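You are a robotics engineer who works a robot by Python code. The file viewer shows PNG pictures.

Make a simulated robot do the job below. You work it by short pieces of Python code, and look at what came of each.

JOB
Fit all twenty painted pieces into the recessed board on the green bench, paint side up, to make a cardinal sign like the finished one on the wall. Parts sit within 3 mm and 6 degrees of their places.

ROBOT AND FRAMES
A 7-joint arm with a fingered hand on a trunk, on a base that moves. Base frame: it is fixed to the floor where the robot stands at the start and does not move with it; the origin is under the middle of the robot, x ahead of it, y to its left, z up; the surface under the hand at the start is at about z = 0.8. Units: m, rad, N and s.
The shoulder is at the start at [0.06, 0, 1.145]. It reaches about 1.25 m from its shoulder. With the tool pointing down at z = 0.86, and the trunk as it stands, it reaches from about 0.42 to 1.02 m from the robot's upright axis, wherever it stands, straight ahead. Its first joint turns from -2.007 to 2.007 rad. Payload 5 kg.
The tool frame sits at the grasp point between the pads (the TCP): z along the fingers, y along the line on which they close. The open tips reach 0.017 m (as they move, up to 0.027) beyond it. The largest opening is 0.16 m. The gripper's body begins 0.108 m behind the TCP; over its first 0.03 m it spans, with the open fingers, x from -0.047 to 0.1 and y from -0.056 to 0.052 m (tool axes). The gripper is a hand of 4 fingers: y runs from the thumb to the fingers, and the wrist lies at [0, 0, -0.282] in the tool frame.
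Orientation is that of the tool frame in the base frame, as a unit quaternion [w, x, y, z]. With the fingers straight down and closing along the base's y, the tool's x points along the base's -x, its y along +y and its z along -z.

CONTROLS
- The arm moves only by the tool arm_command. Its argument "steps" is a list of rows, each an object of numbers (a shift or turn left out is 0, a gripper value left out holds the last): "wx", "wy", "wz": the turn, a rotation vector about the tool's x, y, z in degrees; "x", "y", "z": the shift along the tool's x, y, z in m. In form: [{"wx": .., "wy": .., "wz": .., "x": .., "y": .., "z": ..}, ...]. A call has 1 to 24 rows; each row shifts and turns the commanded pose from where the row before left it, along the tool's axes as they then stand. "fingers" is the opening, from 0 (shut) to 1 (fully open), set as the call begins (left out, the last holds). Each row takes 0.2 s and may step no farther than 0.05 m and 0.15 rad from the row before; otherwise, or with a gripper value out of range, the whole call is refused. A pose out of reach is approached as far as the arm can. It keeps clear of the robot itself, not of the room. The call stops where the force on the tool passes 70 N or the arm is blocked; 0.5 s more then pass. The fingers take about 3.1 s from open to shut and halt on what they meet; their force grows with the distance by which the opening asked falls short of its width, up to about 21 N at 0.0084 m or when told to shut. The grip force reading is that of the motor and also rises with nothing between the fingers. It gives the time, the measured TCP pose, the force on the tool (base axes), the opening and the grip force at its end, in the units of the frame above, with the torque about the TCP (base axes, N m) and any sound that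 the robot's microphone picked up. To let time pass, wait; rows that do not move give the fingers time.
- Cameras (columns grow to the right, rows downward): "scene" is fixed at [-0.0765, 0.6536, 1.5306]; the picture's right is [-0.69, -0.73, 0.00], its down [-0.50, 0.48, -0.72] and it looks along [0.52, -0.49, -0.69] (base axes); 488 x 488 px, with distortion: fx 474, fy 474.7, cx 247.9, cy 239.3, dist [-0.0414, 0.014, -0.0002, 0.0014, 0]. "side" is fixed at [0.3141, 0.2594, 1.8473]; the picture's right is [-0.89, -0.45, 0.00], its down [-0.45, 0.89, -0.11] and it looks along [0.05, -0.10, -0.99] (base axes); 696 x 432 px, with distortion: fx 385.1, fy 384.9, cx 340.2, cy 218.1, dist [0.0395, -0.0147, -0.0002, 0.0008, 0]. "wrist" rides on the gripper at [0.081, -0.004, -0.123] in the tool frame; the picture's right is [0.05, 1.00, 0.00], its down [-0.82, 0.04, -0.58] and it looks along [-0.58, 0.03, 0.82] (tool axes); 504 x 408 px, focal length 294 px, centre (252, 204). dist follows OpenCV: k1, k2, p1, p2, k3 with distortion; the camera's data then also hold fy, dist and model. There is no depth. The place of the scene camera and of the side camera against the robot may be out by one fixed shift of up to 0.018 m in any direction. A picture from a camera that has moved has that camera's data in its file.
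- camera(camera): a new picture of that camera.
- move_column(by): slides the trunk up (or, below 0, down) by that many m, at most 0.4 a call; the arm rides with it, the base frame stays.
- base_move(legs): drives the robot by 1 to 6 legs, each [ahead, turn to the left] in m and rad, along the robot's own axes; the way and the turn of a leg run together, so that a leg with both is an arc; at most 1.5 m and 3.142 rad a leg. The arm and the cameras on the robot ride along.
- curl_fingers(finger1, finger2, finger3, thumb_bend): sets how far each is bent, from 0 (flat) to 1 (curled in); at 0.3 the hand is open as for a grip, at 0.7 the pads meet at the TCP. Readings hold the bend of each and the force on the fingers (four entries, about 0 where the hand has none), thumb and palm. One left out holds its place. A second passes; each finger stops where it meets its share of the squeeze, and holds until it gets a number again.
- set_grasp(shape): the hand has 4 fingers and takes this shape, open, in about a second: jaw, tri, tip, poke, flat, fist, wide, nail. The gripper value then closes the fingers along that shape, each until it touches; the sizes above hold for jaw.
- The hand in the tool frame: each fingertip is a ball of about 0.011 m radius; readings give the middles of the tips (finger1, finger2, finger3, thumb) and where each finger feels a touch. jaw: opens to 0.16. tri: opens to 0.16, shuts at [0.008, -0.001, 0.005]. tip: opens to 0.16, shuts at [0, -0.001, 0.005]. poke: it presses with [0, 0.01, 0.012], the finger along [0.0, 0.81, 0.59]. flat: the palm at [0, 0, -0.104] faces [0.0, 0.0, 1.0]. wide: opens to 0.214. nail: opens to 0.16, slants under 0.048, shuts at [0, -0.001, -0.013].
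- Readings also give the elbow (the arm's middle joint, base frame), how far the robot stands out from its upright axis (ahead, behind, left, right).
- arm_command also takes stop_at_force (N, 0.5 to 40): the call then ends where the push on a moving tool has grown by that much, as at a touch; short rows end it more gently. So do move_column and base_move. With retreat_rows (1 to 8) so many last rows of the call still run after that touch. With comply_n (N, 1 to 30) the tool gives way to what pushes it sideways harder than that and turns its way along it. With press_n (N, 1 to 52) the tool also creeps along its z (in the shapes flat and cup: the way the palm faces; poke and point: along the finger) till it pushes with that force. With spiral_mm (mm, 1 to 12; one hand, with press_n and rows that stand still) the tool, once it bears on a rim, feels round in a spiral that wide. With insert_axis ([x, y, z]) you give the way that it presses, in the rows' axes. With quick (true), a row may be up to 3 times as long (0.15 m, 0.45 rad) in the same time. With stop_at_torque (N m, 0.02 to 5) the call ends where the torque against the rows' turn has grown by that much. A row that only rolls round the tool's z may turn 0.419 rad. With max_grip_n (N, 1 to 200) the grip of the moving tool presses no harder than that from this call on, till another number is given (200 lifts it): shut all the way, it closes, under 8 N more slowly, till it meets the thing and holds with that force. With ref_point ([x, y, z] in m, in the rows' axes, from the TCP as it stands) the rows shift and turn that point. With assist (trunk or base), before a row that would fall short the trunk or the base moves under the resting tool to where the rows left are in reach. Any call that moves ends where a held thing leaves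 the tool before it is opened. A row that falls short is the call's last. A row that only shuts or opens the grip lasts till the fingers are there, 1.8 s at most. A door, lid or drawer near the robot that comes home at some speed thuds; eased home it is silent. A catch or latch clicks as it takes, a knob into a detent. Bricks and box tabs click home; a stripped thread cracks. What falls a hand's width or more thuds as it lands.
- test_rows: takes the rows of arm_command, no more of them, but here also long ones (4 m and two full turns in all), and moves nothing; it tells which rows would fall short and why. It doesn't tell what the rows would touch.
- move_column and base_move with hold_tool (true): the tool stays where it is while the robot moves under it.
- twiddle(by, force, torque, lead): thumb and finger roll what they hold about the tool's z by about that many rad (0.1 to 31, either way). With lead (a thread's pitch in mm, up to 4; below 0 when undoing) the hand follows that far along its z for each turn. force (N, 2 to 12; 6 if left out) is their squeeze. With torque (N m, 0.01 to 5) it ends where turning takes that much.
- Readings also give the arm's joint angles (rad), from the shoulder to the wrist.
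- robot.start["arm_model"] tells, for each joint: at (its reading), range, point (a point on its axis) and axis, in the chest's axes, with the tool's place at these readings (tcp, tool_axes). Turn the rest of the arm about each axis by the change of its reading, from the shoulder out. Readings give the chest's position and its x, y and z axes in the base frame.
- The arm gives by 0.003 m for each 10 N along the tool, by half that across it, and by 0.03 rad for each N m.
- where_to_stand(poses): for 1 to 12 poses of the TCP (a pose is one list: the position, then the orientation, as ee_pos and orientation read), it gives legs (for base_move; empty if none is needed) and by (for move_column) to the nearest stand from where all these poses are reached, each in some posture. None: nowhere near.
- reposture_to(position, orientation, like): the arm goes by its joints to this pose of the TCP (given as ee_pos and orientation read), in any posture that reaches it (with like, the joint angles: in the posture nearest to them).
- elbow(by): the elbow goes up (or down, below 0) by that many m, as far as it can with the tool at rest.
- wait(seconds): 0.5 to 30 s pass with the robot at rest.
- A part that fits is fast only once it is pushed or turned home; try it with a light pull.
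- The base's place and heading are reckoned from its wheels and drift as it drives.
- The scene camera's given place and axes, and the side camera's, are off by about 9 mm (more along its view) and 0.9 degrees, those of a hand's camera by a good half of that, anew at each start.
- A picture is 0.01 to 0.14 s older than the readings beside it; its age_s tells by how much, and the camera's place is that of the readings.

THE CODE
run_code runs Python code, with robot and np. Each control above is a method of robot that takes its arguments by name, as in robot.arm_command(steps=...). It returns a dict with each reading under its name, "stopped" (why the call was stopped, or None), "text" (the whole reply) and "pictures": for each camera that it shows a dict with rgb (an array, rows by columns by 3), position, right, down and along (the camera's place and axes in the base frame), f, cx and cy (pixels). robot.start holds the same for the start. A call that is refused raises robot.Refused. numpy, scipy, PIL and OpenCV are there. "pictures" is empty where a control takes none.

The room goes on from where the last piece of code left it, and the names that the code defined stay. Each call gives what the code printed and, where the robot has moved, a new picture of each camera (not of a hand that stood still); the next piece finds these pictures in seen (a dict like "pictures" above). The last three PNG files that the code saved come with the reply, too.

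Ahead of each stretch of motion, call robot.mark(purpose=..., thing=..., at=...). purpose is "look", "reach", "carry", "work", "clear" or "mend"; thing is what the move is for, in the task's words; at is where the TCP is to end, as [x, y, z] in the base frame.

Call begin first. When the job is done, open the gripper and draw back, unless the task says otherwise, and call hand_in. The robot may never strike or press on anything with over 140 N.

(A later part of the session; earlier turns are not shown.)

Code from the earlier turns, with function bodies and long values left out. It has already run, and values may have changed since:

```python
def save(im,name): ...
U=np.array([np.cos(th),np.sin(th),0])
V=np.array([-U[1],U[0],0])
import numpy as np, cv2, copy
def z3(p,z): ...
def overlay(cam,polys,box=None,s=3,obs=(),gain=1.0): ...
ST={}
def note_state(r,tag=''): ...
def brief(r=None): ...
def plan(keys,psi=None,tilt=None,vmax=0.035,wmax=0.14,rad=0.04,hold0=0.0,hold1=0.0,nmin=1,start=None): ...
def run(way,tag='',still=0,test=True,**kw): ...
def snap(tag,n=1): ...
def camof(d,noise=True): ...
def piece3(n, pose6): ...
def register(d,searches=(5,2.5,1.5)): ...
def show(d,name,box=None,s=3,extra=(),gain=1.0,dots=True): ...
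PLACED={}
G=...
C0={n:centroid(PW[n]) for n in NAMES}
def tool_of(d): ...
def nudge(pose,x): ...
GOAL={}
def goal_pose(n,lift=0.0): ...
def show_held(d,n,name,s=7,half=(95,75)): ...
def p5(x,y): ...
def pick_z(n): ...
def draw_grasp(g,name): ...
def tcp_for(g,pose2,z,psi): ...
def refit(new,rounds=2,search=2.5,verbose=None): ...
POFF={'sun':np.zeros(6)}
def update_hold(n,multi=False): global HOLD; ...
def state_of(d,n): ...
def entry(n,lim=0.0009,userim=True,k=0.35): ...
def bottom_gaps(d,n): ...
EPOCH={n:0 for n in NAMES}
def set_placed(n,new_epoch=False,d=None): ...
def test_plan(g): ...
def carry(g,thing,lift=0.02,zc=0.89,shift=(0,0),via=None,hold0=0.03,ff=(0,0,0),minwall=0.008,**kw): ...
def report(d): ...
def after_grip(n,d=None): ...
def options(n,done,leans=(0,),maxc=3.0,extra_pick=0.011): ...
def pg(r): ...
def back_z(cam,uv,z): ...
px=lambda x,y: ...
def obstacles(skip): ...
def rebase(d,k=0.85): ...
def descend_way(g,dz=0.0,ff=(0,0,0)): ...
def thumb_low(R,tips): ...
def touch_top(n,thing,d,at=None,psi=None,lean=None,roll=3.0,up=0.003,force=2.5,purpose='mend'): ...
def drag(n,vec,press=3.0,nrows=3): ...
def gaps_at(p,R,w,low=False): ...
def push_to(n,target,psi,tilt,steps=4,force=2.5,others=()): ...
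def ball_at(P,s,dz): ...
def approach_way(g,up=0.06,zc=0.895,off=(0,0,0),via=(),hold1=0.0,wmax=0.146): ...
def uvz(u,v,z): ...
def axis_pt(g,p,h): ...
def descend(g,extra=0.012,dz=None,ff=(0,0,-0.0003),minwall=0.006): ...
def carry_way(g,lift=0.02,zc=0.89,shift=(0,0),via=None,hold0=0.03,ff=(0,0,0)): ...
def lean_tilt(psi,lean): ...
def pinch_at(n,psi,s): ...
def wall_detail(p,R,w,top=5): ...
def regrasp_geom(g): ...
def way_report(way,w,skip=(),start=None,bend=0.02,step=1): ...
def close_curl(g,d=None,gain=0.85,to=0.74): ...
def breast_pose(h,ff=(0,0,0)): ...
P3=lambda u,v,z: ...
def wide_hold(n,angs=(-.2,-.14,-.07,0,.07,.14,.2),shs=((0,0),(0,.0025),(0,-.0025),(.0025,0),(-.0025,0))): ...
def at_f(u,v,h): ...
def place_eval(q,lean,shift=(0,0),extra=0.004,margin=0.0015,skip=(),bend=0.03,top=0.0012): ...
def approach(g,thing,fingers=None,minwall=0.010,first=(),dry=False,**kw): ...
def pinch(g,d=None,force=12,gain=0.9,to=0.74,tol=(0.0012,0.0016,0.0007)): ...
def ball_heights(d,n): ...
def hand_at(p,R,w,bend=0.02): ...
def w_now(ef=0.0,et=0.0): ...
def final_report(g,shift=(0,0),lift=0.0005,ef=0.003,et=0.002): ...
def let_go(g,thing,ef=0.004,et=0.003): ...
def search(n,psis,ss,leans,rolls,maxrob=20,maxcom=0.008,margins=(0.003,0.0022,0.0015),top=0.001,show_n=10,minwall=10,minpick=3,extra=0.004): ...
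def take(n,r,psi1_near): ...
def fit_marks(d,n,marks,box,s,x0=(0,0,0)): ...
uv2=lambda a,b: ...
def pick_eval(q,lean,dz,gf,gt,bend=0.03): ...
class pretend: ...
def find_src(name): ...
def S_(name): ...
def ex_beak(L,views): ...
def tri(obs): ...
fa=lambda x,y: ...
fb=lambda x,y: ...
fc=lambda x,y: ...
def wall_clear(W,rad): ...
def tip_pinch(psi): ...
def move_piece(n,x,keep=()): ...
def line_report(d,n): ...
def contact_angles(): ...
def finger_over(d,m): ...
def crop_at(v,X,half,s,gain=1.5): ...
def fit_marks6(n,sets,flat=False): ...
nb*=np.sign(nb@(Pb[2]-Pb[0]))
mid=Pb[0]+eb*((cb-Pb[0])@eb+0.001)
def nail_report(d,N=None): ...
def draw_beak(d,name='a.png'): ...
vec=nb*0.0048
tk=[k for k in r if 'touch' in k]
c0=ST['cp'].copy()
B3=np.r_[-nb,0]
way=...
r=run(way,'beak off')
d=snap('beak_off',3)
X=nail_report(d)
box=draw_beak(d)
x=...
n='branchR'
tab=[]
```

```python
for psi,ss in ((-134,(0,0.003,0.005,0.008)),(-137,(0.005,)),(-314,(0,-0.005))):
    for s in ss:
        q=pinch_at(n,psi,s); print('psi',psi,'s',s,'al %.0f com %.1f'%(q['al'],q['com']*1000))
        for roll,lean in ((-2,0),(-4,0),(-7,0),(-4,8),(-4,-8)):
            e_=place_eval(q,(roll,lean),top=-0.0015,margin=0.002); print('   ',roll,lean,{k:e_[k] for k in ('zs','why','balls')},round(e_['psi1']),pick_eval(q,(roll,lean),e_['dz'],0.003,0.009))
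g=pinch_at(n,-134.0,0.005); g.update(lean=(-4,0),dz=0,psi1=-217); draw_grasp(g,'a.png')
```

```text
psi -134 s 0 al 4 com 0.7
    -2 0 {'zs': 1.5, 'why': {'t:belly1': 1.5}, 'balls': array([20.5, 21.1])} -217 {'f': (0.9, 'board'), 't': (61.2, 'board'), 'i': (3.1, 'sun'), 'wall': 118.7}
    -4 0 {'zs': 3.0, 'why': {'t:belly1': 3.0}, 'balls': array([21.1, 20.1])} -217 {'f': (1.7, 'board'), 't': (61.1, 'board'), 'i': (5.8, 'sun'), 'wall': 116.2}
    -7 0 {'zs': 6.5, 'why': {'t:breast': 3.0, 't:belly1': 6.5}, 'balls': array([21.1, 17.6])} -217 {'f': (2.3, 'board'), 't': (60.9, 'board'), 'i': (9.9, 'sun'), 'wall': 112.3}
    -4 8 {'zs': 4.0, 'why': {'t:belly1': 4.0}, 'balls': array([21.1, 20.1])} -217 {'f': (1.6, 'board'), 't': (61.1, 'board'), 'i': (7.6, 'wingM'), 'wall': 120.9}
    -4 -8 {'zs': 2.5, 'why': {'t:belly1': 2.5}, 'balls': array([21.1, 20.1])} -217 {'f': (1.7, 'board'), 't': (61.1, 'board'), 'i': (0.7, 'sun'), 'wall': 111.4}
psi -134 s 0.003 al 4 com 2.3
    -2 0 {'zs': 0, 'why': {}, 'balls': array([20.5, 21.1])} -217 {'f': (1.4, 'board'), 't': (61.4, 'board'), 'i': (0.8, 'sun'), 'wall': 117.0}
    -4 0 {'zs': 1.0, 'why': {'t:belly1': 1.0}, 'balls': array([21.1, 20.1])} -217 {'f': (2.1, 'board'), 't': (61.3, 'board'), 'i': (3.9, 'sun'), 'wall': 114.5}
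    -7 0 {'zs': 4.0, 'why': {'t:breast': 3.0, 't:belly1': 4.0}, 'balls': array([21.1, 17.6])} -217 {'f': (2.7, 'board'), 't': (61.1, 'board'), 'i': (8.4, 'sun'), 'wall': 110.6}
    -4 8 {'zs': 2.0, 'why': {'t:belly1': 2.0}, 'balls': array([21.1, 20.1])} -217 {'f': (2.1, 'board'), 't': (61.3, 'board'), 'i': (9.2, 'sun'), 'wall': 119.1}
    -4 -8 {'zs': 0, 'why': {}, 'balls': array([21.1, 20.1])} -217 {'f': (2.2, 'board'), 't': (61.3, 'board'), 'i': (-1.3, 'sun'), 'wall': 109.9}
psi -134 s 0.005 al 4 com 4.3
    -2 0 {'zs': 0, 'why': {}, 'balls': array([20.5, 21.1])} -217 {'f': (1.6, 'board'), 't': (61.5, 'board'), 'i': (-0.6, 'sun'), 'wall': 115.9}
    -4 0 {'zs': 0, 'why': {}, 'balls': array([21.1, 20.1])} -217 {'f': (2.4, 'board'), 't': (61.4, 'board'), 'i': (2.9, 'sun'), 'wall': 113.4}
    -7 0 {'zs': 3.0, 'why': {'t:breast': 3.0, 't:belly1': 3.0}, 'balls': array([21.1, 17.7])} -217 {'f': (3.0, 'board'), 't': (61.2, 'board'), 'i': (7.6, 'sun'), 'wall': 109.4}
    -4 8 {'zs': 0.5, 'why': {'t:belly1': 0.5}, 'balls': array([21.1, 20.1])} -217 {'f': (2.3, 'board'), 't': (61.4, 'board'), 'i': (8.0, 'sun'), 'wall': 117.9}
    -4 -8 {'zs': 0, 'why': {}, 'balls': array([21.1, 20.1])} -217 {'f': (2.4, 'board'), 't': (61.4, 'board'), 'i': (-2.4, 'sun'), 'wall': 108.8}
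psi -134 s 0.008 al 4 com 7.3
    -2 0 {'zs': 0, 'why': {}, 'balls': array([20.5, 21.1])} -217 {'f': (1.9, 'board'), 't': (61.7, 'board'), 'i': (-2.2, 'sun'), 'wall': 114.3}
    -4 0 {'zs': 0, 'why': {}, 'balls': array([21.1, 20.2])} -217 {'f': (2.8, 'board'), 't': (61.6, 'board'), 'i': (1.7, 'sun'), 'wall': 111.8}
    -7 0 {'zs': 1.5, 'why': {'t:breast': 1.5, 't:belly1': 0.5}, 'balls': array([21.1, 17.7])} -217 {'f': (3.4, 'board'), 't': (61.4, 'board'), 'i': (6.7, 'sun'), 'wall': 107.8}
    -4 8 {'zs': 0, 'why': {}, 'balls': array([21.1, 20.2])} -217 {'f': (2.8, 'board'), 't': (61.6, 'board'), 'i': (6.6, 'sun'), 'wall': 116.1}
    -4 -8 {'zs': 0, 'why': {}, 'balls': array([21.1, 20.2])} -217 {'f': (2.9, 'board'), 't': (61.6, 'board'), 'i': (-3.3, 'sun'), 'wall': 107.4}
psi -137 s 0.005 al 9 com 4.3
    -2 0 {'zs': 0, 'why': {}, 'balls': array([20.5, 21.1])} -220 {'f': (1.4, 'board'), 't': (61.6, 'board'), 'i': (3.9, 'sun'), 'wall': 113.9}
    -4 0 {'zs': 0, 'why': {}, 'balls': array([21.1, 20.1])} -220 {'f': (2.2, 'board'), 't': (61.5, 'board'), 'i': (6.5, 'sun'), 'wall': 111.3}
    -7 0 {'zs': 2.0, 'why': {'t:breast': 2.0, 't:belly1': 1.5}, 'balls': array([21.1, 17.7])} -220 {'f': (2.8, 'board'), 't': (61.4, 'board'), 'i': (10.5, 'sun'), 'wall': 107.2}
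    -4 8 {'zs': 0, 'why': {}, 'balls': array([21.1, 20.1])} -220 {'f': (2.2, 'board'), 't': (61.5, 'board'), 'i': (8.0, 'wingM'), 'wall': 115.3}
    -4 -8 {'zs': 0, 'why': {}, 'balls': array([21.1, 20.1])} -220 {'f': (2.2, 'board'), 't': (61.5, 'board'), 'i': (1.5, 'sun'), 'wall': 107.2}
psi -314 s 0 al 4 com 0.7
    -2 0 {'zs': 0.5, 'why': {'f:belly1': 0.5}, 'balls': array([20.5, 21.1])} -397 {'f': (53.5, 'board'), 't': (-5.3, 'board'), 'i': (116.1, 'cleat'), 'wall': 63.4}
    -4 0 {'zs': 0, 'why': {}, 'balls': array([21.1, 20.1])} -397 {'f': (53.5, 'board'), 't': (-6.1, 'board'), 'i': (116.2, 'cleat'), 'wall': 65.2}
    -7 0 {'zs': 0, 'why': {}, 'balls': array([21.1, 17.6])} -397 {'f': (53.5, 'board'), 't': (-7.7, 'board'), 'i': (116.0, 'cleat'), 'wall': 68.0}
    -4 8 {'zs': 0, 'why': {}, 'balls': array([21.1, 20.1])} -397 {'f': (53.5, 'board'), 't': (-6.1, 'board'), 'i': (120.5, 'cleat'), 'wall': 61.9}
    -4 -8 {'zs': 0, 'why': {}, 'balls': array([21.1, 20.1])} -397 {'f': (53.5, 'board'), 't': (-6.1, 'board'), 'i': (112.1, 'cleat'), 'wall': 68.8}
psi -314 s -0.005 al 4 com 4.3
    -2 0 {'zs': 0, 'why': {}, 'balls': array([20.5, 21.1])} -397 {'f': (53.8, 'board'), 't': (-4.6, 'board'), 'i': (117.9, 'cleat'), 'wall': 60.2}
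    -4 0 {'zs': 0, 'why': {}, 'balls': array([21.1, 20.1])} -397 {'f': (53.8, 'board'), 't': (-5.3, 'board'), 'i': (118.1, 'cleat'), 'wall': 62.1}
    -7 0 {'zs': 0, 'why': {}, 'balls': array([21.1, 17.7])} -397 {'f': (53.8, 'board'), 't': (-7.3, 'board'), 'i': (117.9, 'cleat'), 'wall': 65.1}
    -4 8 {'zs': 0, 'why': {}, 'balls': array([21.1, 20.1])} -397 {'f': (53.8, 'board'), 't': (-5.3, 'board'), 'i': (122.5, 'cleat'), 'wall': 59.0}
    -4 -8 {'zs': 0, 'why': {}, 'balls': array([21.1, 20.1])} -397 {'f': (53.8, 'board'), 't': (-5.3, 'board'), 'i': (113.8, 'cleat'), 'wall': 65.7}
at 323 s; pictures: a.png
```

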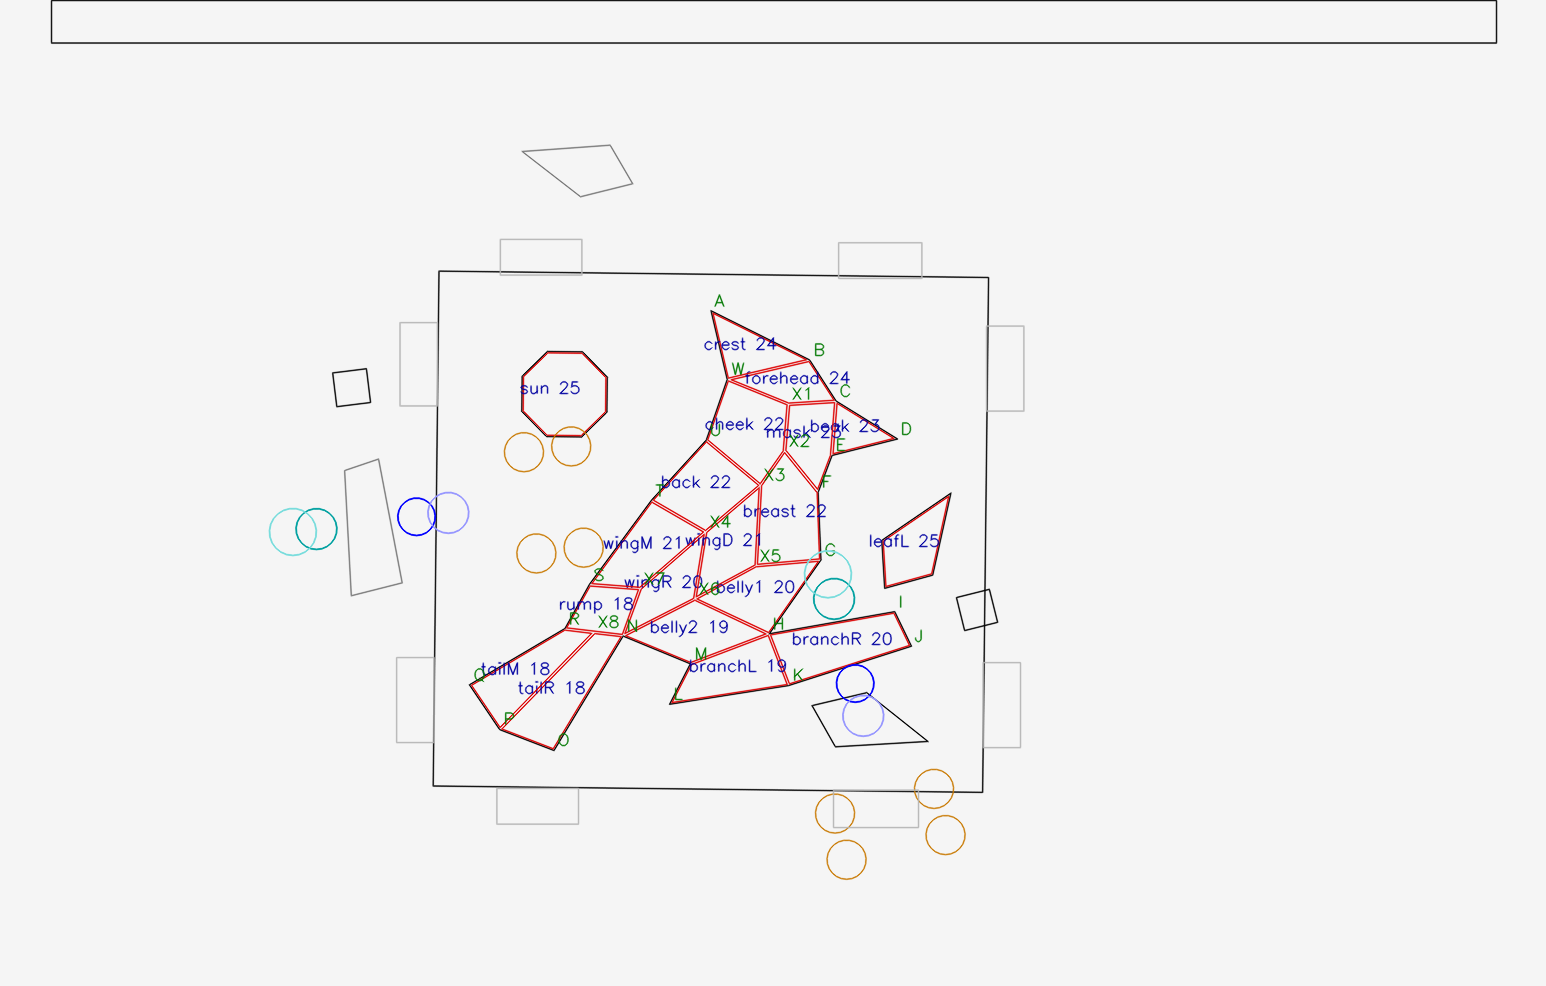

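```python
g=pinch_at(n,-135.5,0.005); e_=place_eval(g,(-4,3),top=-0.0018,margin=0.002); g.update(lean=(-4,3),dz=e_['dz'],psi1=e_['psi1'],yoff=-0.003); regrasp_geom(g); print(g,e_,pick_eval(g,(-4,3),e_['dz'],0.006,0.006)); test_plan(g)
rebase(d)
way=approach(g,'brown branch piece (long)',fingers=(g['w']+0.012)/0.16,zc=0.885,up=0.055,dry=True)
```

```text
pinch: w 25.3 angle 6 com 4.3
{'n': 'branchR', 'psi0': -135.5, 's': 0.005, 'w': 0.025321431736143592, 'mid': array([0.0061, 0.0074]), 'al': 6.499647667690115, 'rob': 6.5124572559407685, 'com': 0.0042895213817320255, 'v1': 0.036341483303712965, 'v2': 0.032309148411407994, 'lean': (-4, 3), 'dz': np.float64(0.00251504388937894), 'psi1': np.float64(-218.55630807258763), 'yoff': -0.003} {'zs': 0, 'why': {}, 'dz': np.float64(0.00251504388937894), 'pick': 0.5, 'wall': 116.3, 'balls': array([21.4, 20.4]), 'psi1': np.float64(-218.55630807258763)} {'f': (2.5, 'board'), 't': (61.5, 'board'), 'i': (6.7, 'sun'), 'wall': 114.1}
every row is in reach
   path of 11 rows, opening 40: fingers-wall 141 (row 11), body-wall 115 (row 1), things 32.5 (mask, row 2)
   1 [0.1802 0.5371 0.8814] -147 {'wall': (115.1, ''), 'finger': (25.1, 'beak'), 'thumb': (19.2, 'mask'), 'idle': (70.3, 'cleat')}
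   2 [0.1509 0.5324 0.8855] -146 {'wall': (117.5, ''), 'finger': (32.2, 'beak'), 'thumb': (31.5, 'mask'), 'idle': (70.5, 'leafL')}
   3 [0.1177 0.5271 0.8859] -145 {'wall': (123.7, ''), 'finger': (34.1, 'mask'), 'thumb': (35.6, 'cheek'), 'idle': (58.2, 'leafL')}
   4 [0.0844 0.5218 0.8863] -143 {'wall': (131.4, ''), 'finger': (34.4, 'mask'), 'thumb': (36.8, 'back'), 'idle': (56.4, 'beak')}
   5 [0.0512 0.5165 0.8868] -142 {'wall': (139.2, ''), 'finger': (36.2, 'cheek'), 'thumb': (39.9, 'back'), 'idle': (55.7, 'beak')}
   6 [0.018  0.5112 0.8872] -141 {'wall': (147.1, ''), 'finger': (37.5, 'back'), 'thumb': (41.7, 'sun'), 'idle': (57.3, 'beak')}
   7 [-0.0152  0.5059  0.8876] -140 {'wall': (155.0, ''), 'finger': (40.0, 'back'), 'thumb': (46.9, 'sun'), 'idle': (59.1, 'mask')}
   8 [-0.0485  0.5005  0.8881] -138 {'wall': (163.0, ''), 'finger': (49.1, 'sun'), 'thumb': (53.2, 'board'), 'idle': (62.1, 'cheek')}
   9 [-0.0817  0.4952  0.8885] -137 {'wall': (170.6, ''), 'finger': (55.1, 'board'), 'thumb': (50.1, 'branchR'), 'idle': (64.2, 'wingM')}
   10 [-0.1083  0.491   0.888 ] -136 {'wall': (152.2, ''), 'finger': (55.5, 'board'), 'thumb': (49.7, 'branchR'), 'idle': (65.0, 'sun')}
   11 [-0.1205  0.489   0.8819] -136 {'wall': (140.6, ''), 'finger': (46.9, 'branchR'), 'thumb': (49.1, 'branchR'), 'idle': (60.0, 'sun')}
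at 323 s; pictures: scene, wrist, side
```

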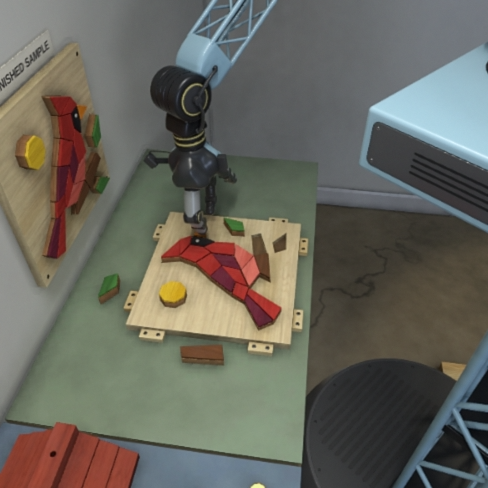

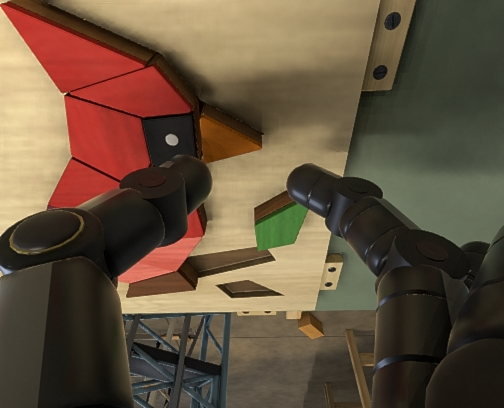

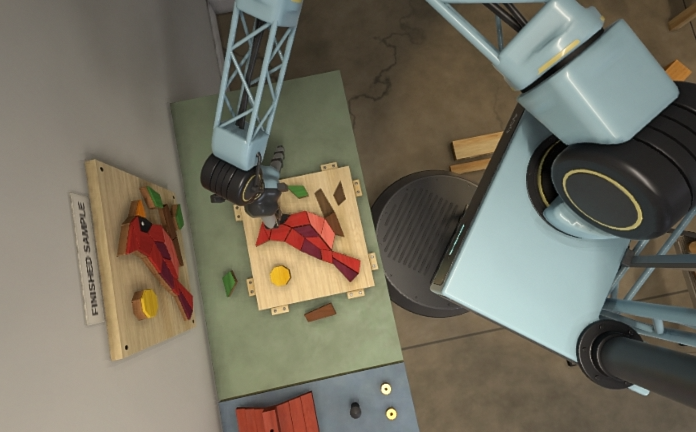

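```python
way=approach(g,'brown branch piece (long)',fingers=(g['w']+0.012)/0.16,zc=0.88,up=0.042,dry=True)
p=tcp_for(g,np.r_[C0[n],0],pick_z(n)+g['dz'],g['psi0'])
robot.mark(purpose='reach',thing='brown branch piece (long)',at=[float(v) for v in p])
r=run(way,n+' pre',fingers=(g['w']+0.012)/0.16,max_grip_n=12); brief(); print(r['bend'])
d=snap(n+'_pre',2); register(d,(6,3,1.5)); report(d); L=refit([d],rounds=2,search=3); show(d,'a.png',s=2)
```

```text
path of 11 rows, opening 40: fingers-wall 134 (row 11), body-wall 116 (row 1), things 28.5 (mask, row 2)
   1 [0.1771 0.5367 0.8784] -147 {'wall': (115.2, ''), 'finger': (24.1, 'beak'), 'thumb': (18.5, 'mask'), 'idle': (69.2, 'cleat')}
   2 [0.1473 0.5319 0.8805] -146 {'wall': (118.0, ''), 'finger': (28.6, 'beak'), 'thumb': (28.0, 'mask'), 'idle': (64.4, 'leafL')}
   3 [0.114  0.5267 0.881 ] -145 {'wall': (124.2, ''), 'finger': (29.1, 'mask'), 'thumb': (30.7, 'cheek'), 'idle': (52.7, 'leafL')}
   4 [0.0807 0.5214 0.8814] -143 {'wall': (131.8, ''), 'finger': (29.6, 'mask'), 'thumb': (31.8, 'back'), 'idle': (50.9, 'beak')}
   5 [0.0474 0.5162 0.8818] -142 {'wall': (139.6, ''), 'finger': (31.6, 'cheek'), 'thumb': (36.2, 'back'), 'idle': (50.6, 'beak')}
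   6 [0.0141 0.5109 0.8823] -141 {'wall': (147.4, ''), 'finger': (32.5, 'back'), 'thumb': (37.7, 'sun'), 'idle': (52.3, 'beak')}
   7 [-0.0191  0.5057  0.8827] -140 {'wall': (155.3, ''), 'finger': (36.5, 'wingM'), 'thumb': (44.4, 'sun'), 'idle': (54.2, 'mask')}
   8 [-0.0524  0.5004  0.8831] -138 {'wall': (163.2, ''), 'finger': (45.6, 'sun'), 'thumb': (47.6, 'branchR'), 'idle': (57.1, 'cheek')}
   9 [-0.0857  0.4952  0.8836] -137 {'wall': (165.0, ''), 'finger': (50.2, 'board'), 'thumb': (45.1, 'branchR'), 'idle': (59.3, 'wingM')}
   10 [-0.112   0.491   0.8806] -136 {'wall': (145.3, ''), 'finger': (47.7, 'branchR'), 'thumb': (43.7, 'branchR'), 'idle': (57.7, 'sun')}
   11 [-0.1197  0.4898  0.8689] -136 {'wall': (133.9, ''), 'finger': (34.4, 'branchR'), 'thumb': (37.2, 'branchR'), 'idle': (47.1, 'sun')}
t 325.4 p [0.3014, 0.4028, 0.8678] yaw -135.5 err mm [-3.9  1.6 -1.1] deg [0.19 0.25 0.11] F [0.4, 0.2, -0.1] w 0.0358 ff [0.0, 0.0, 0.0, 0.1, 0.0, 0.1] tips [-0.0007  0.0293  0.007 ] [ 0.0002 -0.0326  0.0045] q7 0.075  
[0.02, 0.61, 0.03, 0.61]
branchR_pre view 73 0.51 dn [ 1.  -1.   0.4 -1.   4.3  2.2] | vis-cmd [-3.4  1.3 -1.2] [-0.    0.07 -0.01]
he [ 0.0005  0.0036  0.0036  0.0029  0.0041 -0.0015] [0.0001 0.0001 0.0002 0.0003 0.0004 0.0004]
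zt [0.8009] zb [0.8173] dep [0.0059] tp [0.0046] bias [0.1572]
branchR_pre [ 1.  -1.   0.3 -0.9  4.   2. ] 78 0.39
gaps [0.0007] [0.0001] worst shape [(1.1, 'bird'), (1.3, 'wingR'), (1.4, 'breast'), (1.6, 'cheek')]
at 325 s; pictures: scene, wrist, side, a.png
```

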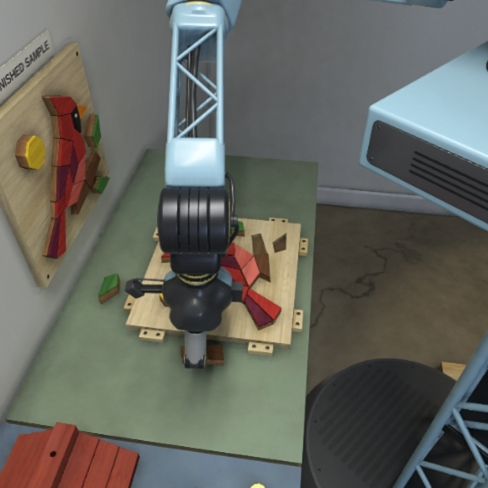

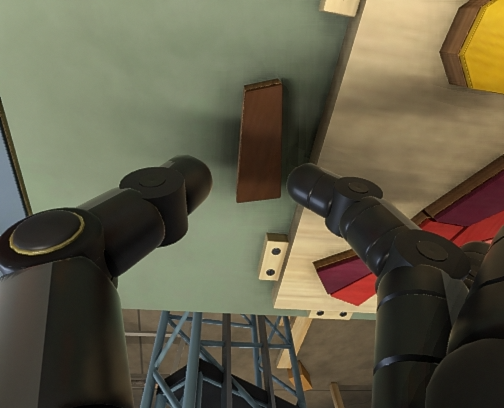

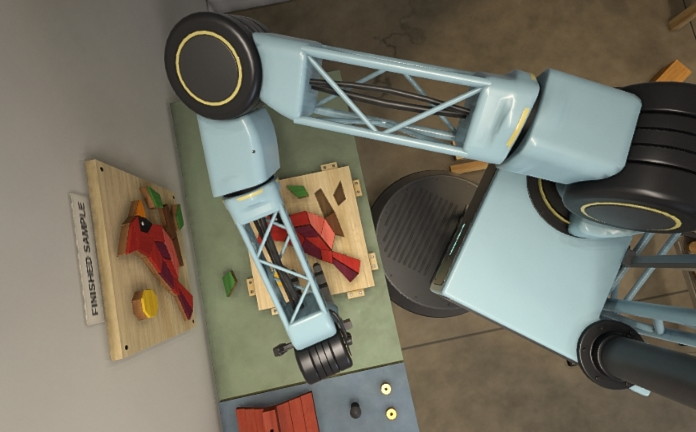

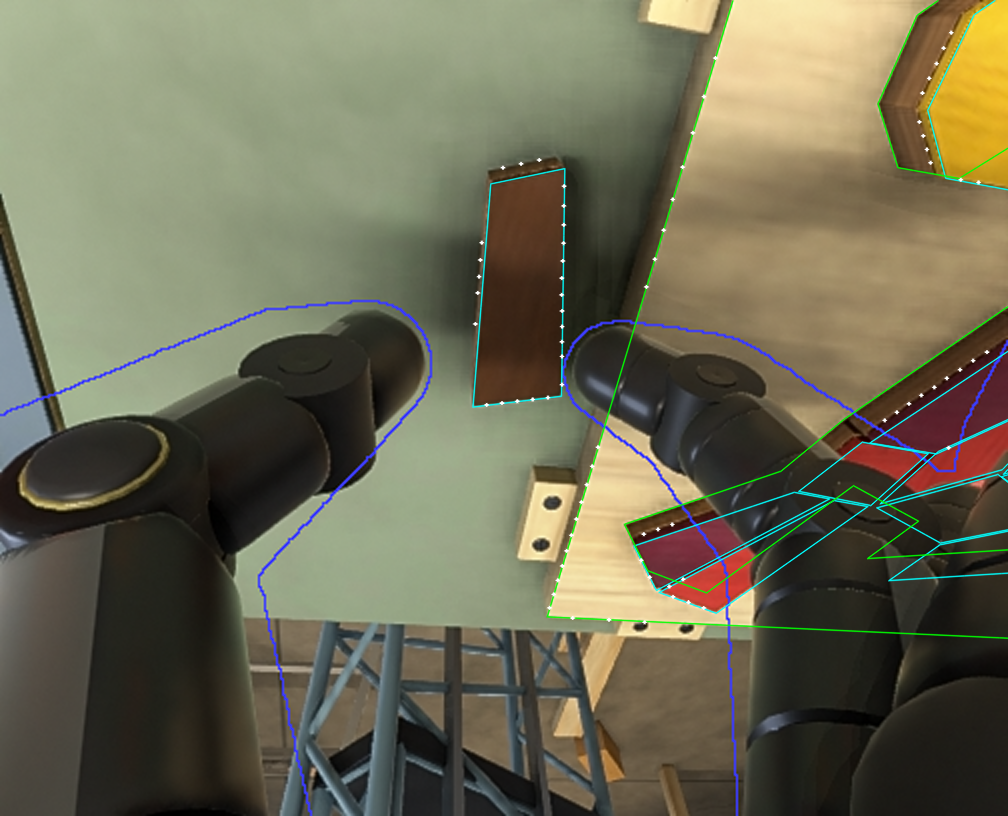

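```python
rebase(d,0.75); regrasp_geom(g); p=tcp_for(g,np.r_[C0[n],0],pick_z(n)+g['dz'],g['psi0']); g['p']=p; q=p+[0,0,0.0002]
way=plan([axis_pt(g,q,h) for h in (0.028,0.005)],psi=g['psi0'],tilt=lean_tilt(g['psi0'],g['lean']),vmax=0.018,hold1=0.02); way+=[(axis_pt(g,q,0.0012),)+way[-1][1:],(q,)+way[-1][1:]]
way_report(way,0.0365,bend=0.03)
r=run(way,n+' down',still=1,stop_at_force=3.5); brief(); print(r['bend'])
d=snap(n+'_low',2); register(d,(4,2,1.5)); report(d); L=refit([d],rounds=1); pv,R=tool_of(d); print('   off the wanted grasp (tool axes) mm',np.round(R.T@(pv-p)*1000,1))
show(d,'a.png',(100,40,460,310),4,gain=1.3); line_report(d,n)
```

```text
pinch: w 25.3 angle 7 com 4.3
   1 [-0.1206  0.4894  0.8617] -136 {'wall': (129.9, ''), 'finger': (26.6, 'branchR'), 'thumb': (30.9, 'branchR'), 'idle': (39.4, 'sun')}
   2 [-0.1188  0.4906  0.8498] -136 {'wall': (124.0, ''), 'finger': (15.8, 'branchR'), 'thumb': (20.5, 'branchR'), 'idle': (27.7, 'sun')}
   3 [-0.1177  0.4915  0.8377] -136 {'wall': (118.5, ''), 'finger': (6.2, 'branchR'), 'thumb': (12.4, 'branchR'), 'idle': (16.2, 'sun')}
   4 [-0.1173  0.4919  0.8323] -136 {'wall': (116.2, ''), 'finger': (3.0, 'branchR'), 'thumb': (10.1, 'branchR'), 'idle': (11.2, 'sun')}
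   5 [-0.1171  0.4921  0.8285] -136 {'wall': (114.7, ''), 'finger': (1.7, 'branchR'), 'thumb': (9.2, 'branchR'), 'idle': (8.0, 'sun')}
   6 [-0.117   0.4922  0.8273] -136 {'wall': (114.2, ''), 'finger': (1.5, 'branchR'), 'thumb': (9.0, 'branchR'), 'idle': (7.0, 'sun')}
t 327.8 p [0.3105, 0.3997, 0.8286] yaw -135.6 err mm [ 1.7 -1.   1.3] deg [ 0.3   0.3  -0.03] F [0.2, 0.6, 0.2] w 0.0358 ff [0.0, 0.1, 0.0, 0.0, 0.0, 0.0] tips [-0.0007  0.0293  0.007 ] [ 0.0002 -0.0326  0.0045] q7 0.061  
[0.02, 0.61, 0.03, 0.61]
branchR_low view 60 0.43 dn [ 0.8 -1.5  0.7 -3.2 -2.6  0.4] | vis-cmd [ 2.3 -1.6 -0.6] [ 0.23  0.42 -0.05]
he [ 0.0005  0.0036  0.0036  0.0029  0.0041 -0.0015] [0.0001 0.0001 0.0002 0.0003 0.0004 0.0004]
zt [0.8009] zb [0.8173] dep [0.0059] tp [0.0046] bias [0.1581]
branchR_low [ 0.8 -1.2 -0.4 -1.  -4.2 -1.3] 78 0.45
gaps [0.0007] [0.0001] worst shape [(1.1, 'bird'), (1.3, 'wingR'), (1.4, 'breast'), (1.6, 'cheek')]
   off the wanted grasp (tool axes) mm [ 1.2  2.5 -0.3]
vertices across the pinch line mm [-42.9 -37.8  35.8  30.7] gaps f,t [ 5.3 10.5] ball heights [21.4 20.2] of [19.7]
at 328 s; pictures: scene, wrist, side, a.png
```

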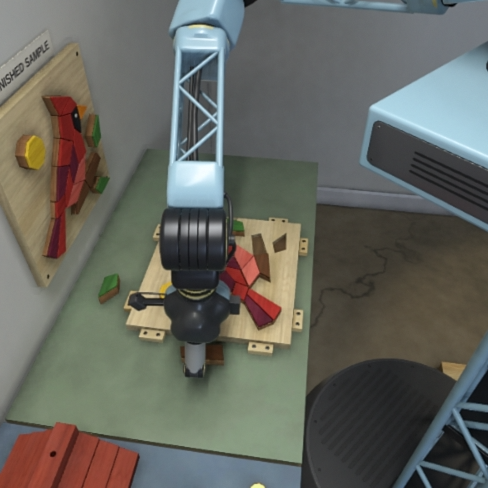

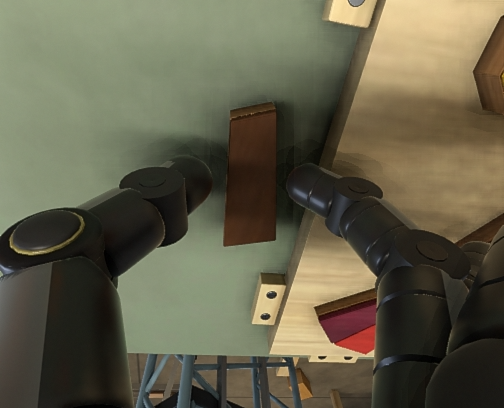

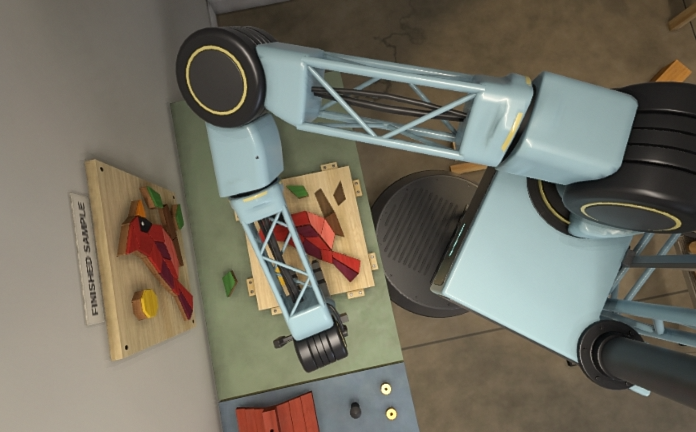

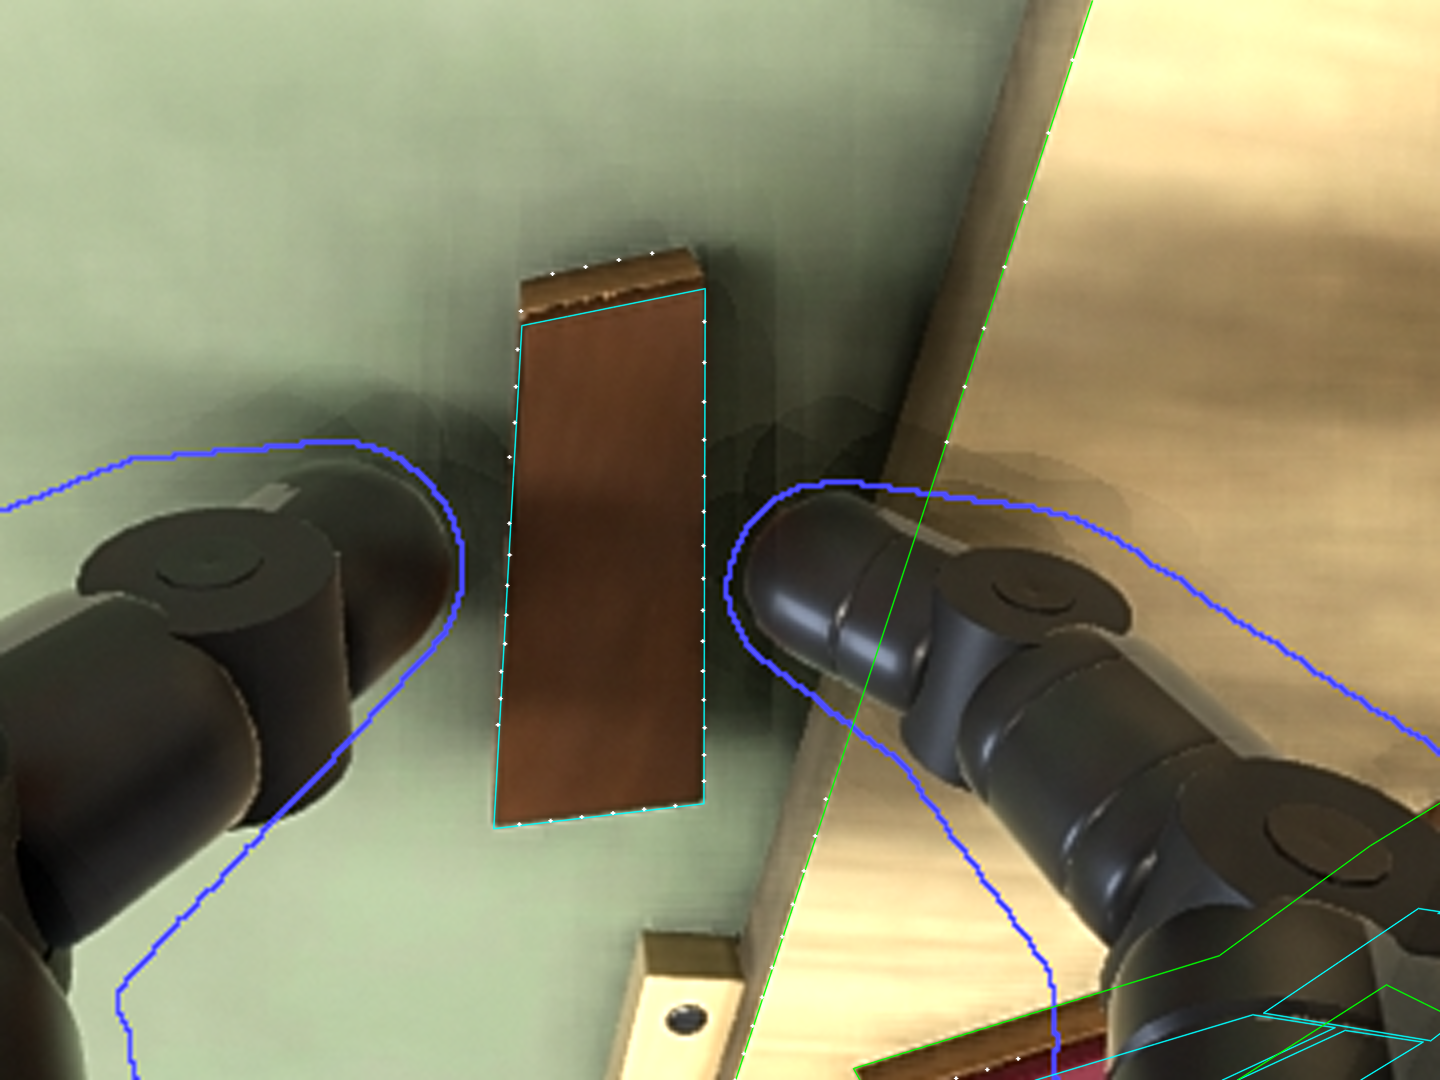

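```python
r=robot.curl_fingers(finger1=0.0,finger2=0.74,finger3=0.0,thumb_bend=0.74); note_state(r,n+' close'); brief(); print('   bend',r['bend']); contact_angles()
d=after_grip(n); show_held(d,n,'a.png',s=6,half=(110,95)); ball_heights(d,n); sh=entry(n); final_report(g)
```

```text
t 328.9 p [0.3103, 0.3987, 0.8278] yaw -135.6 err mm [ 1.5 -2.   0.5] deg [ 0.3   0.3  -0.03] F [-0.9, 1.3, 2.3] w 0.1362 ff [0.0, 5.0, 0.1, 0.1, 6.2, 0.0] tips [-0.0001  0.0242  0.0069] [-0.0003 -0.0194  0.0051] q7 0.061  
    touch [None, [-0.0009, 0.0165, 0.0073], None, [-0.0006, -0.0102, 0.007]]
   bend [0.0, 0.64, 0.0, 0.67]
   contact angles (finger, thumb) [7.5, 11.1]
branchR_grip view 29 0.27 dn [-1.4 -0.8  0.6  0.7 -4.1 -2.9] | vis-cmd [ 2.2 -0.6  1.6] [ 0.6   0.42 -0.01]
   hold: n [28] med [0.68] shift [0.1 1.8 0.1] turn [-0.5 -0.6  0.1] sig [0.2 0.1 0.3] [0.3 0.7 0.1]
   balls over the bottom [22.4, 22.0] of 19.7
   entry shift [0. 0.] {'rim': 0.8, 'branchL': 1.93, 'belly2': 2.53, 'belly1': 1.38} at goal {'rim': 0.8, 'branchL': 1.93, 'belly2': 2.53, 'belly1': 1.38}
   1 [0.1669 0.4253 0.8399] -219 {'wall': (266.6, ''), 'finger': (6.7, 'board'), 'thumb': (5.6, 'board'), 'idle': (38.2, 'cleat')}
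at 329 s; pictures: scene, wrist, side, a.png
```

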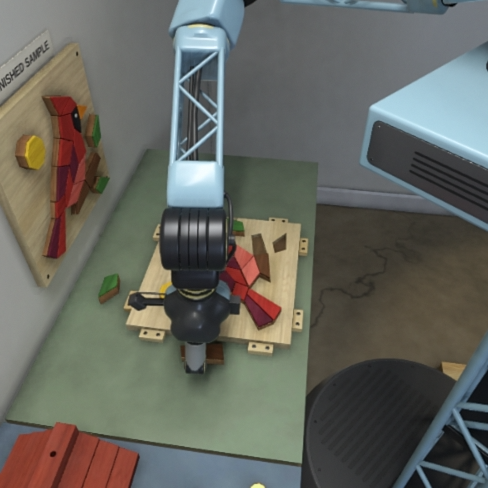

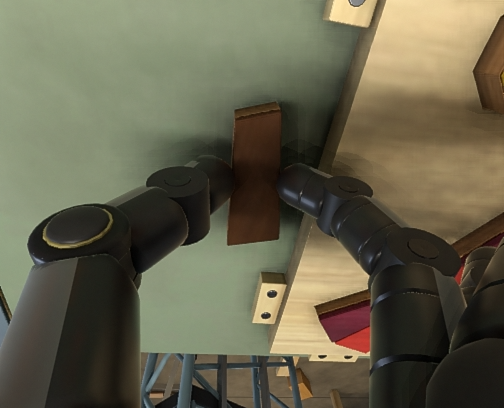

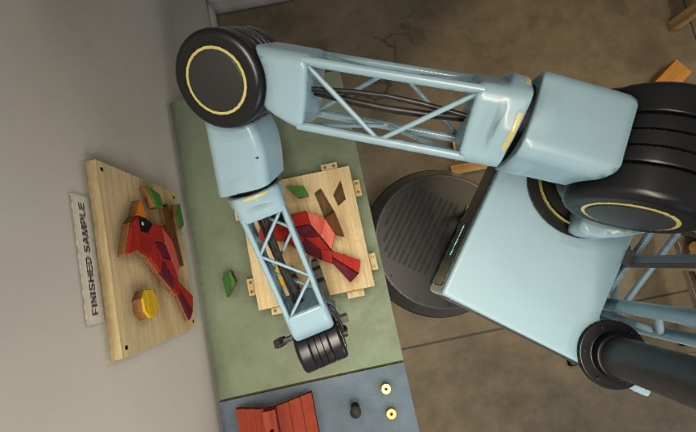

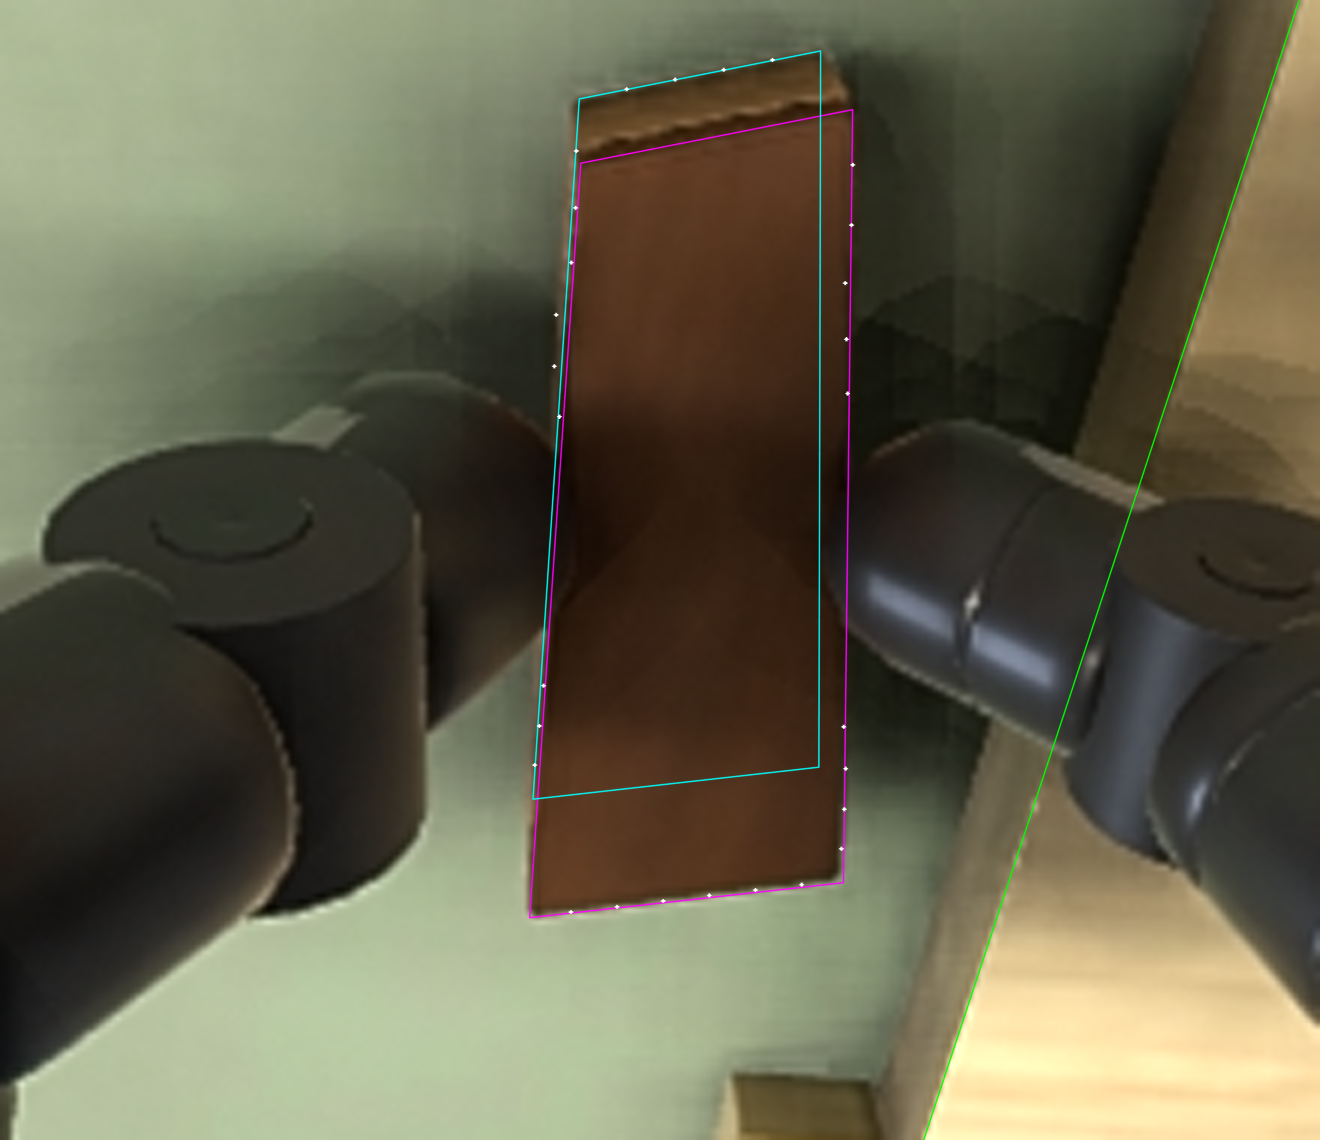

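```python
axb=(U*np.cos(np.radians(13))+V*np.sin(np.radians(13)))[:2]
sh=axb*0.0004
d=carry(g,'brown branch piece (long)',lift=0.0255,shift=sh,zc=0.885); contact_angles(); L=refit([d],rounds=1); update_hold(n); state_of(d,n); bottom_gaps(d,n); show_held(d,n,'a.png',s=6,half=(110,95))
```

```text
path of 16 rows, opening 25: fingers-wall 116 (row 1), body-wall 132 (row 1), things 14.8 (board, row 2)
t 332.4 p [0.4383, 0.1361, 0.8649] yaw 141.4 err mm [ 2.4 -1.6 -0. ] deg [-0.25  0.01  0.09] F [0.1, -1.1, -0.2] w 0.1307 ff [0.0, 3.8, 0.0, 0.0, 3.8, 0.0] tips [0.0007 0.0224 0.0059] [-0.0003 -0.0153  0.0064] q7 0.927  
    touch [None, [-0.005, 0.02, 0.0184], None, [-0.0012, -0.0045, 0.0092]]
   bend [0.0, 0.64, 0.0, 0.7]
branchR_hover view 169 0.45 dn [ 0.5 -0.8 -0.1 -1.9 -0.7 -1.5] | vis-cmd [ 3.5 -1.6 -1. ] [-0.12 -0.04 -0.01]
   last picture alone: n [2] med [3.3] shift [ 0.78 -0.16  0.03] turn [ 0.   0.1 -0.1]
   hold: n [28, 1] med [0.69, 0.04] shift [0.1 1.8 0.1] turn [-0.5 -0.6  0.1] sig [0.2 0.1 0.3] [0.3 0.7 0.1]
   OFF mm [ 3.85 -1.92] yaw -0.01 tilt [-0.1 -0. ] height 24.5 | view sig [0.12 0.06 0.04]
   contact angles (finger, thumb) [102.2, 7.0]
he [ 0.0005  0.0035  0.0036  0.0029  0.004  -0.0016] [0.0001 0.0001 0.0002 0.0003 0.0004 0.0004]
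zt [0.8009] zb [0.8173] dep [0.0059] tp [0.0046] bias [0.1599]
branchR_hover [ 0.3 -0.8 -0.1 -1.9 -0.1 -1.3] 167 0.33
gaps [0.0007] [0.0001] worst shape [(1.1, 'bird'), (1.3, 'wingR'), (1.4, 'breast'), (1.6, 'cheek')]
   hold: n [28, 1] med [0.68, 0.06] shift [0.1 1.8 0.1] turn [-0.5 -0.6  0.1] sig [0.2 0.1 0.3] [0.3 0.7 0.1]
   OFF mm [ 3.88 -1.9 ] yaw 0.00 tilt [-0.2 -0. ] height 24.5 | view sig [0.12 0.06 0.04]
   gaps of the bottom {'rim': -3.48, 'belly1': 3.57}
at 332 s; pictures: scene, wrist, side, a.png
```

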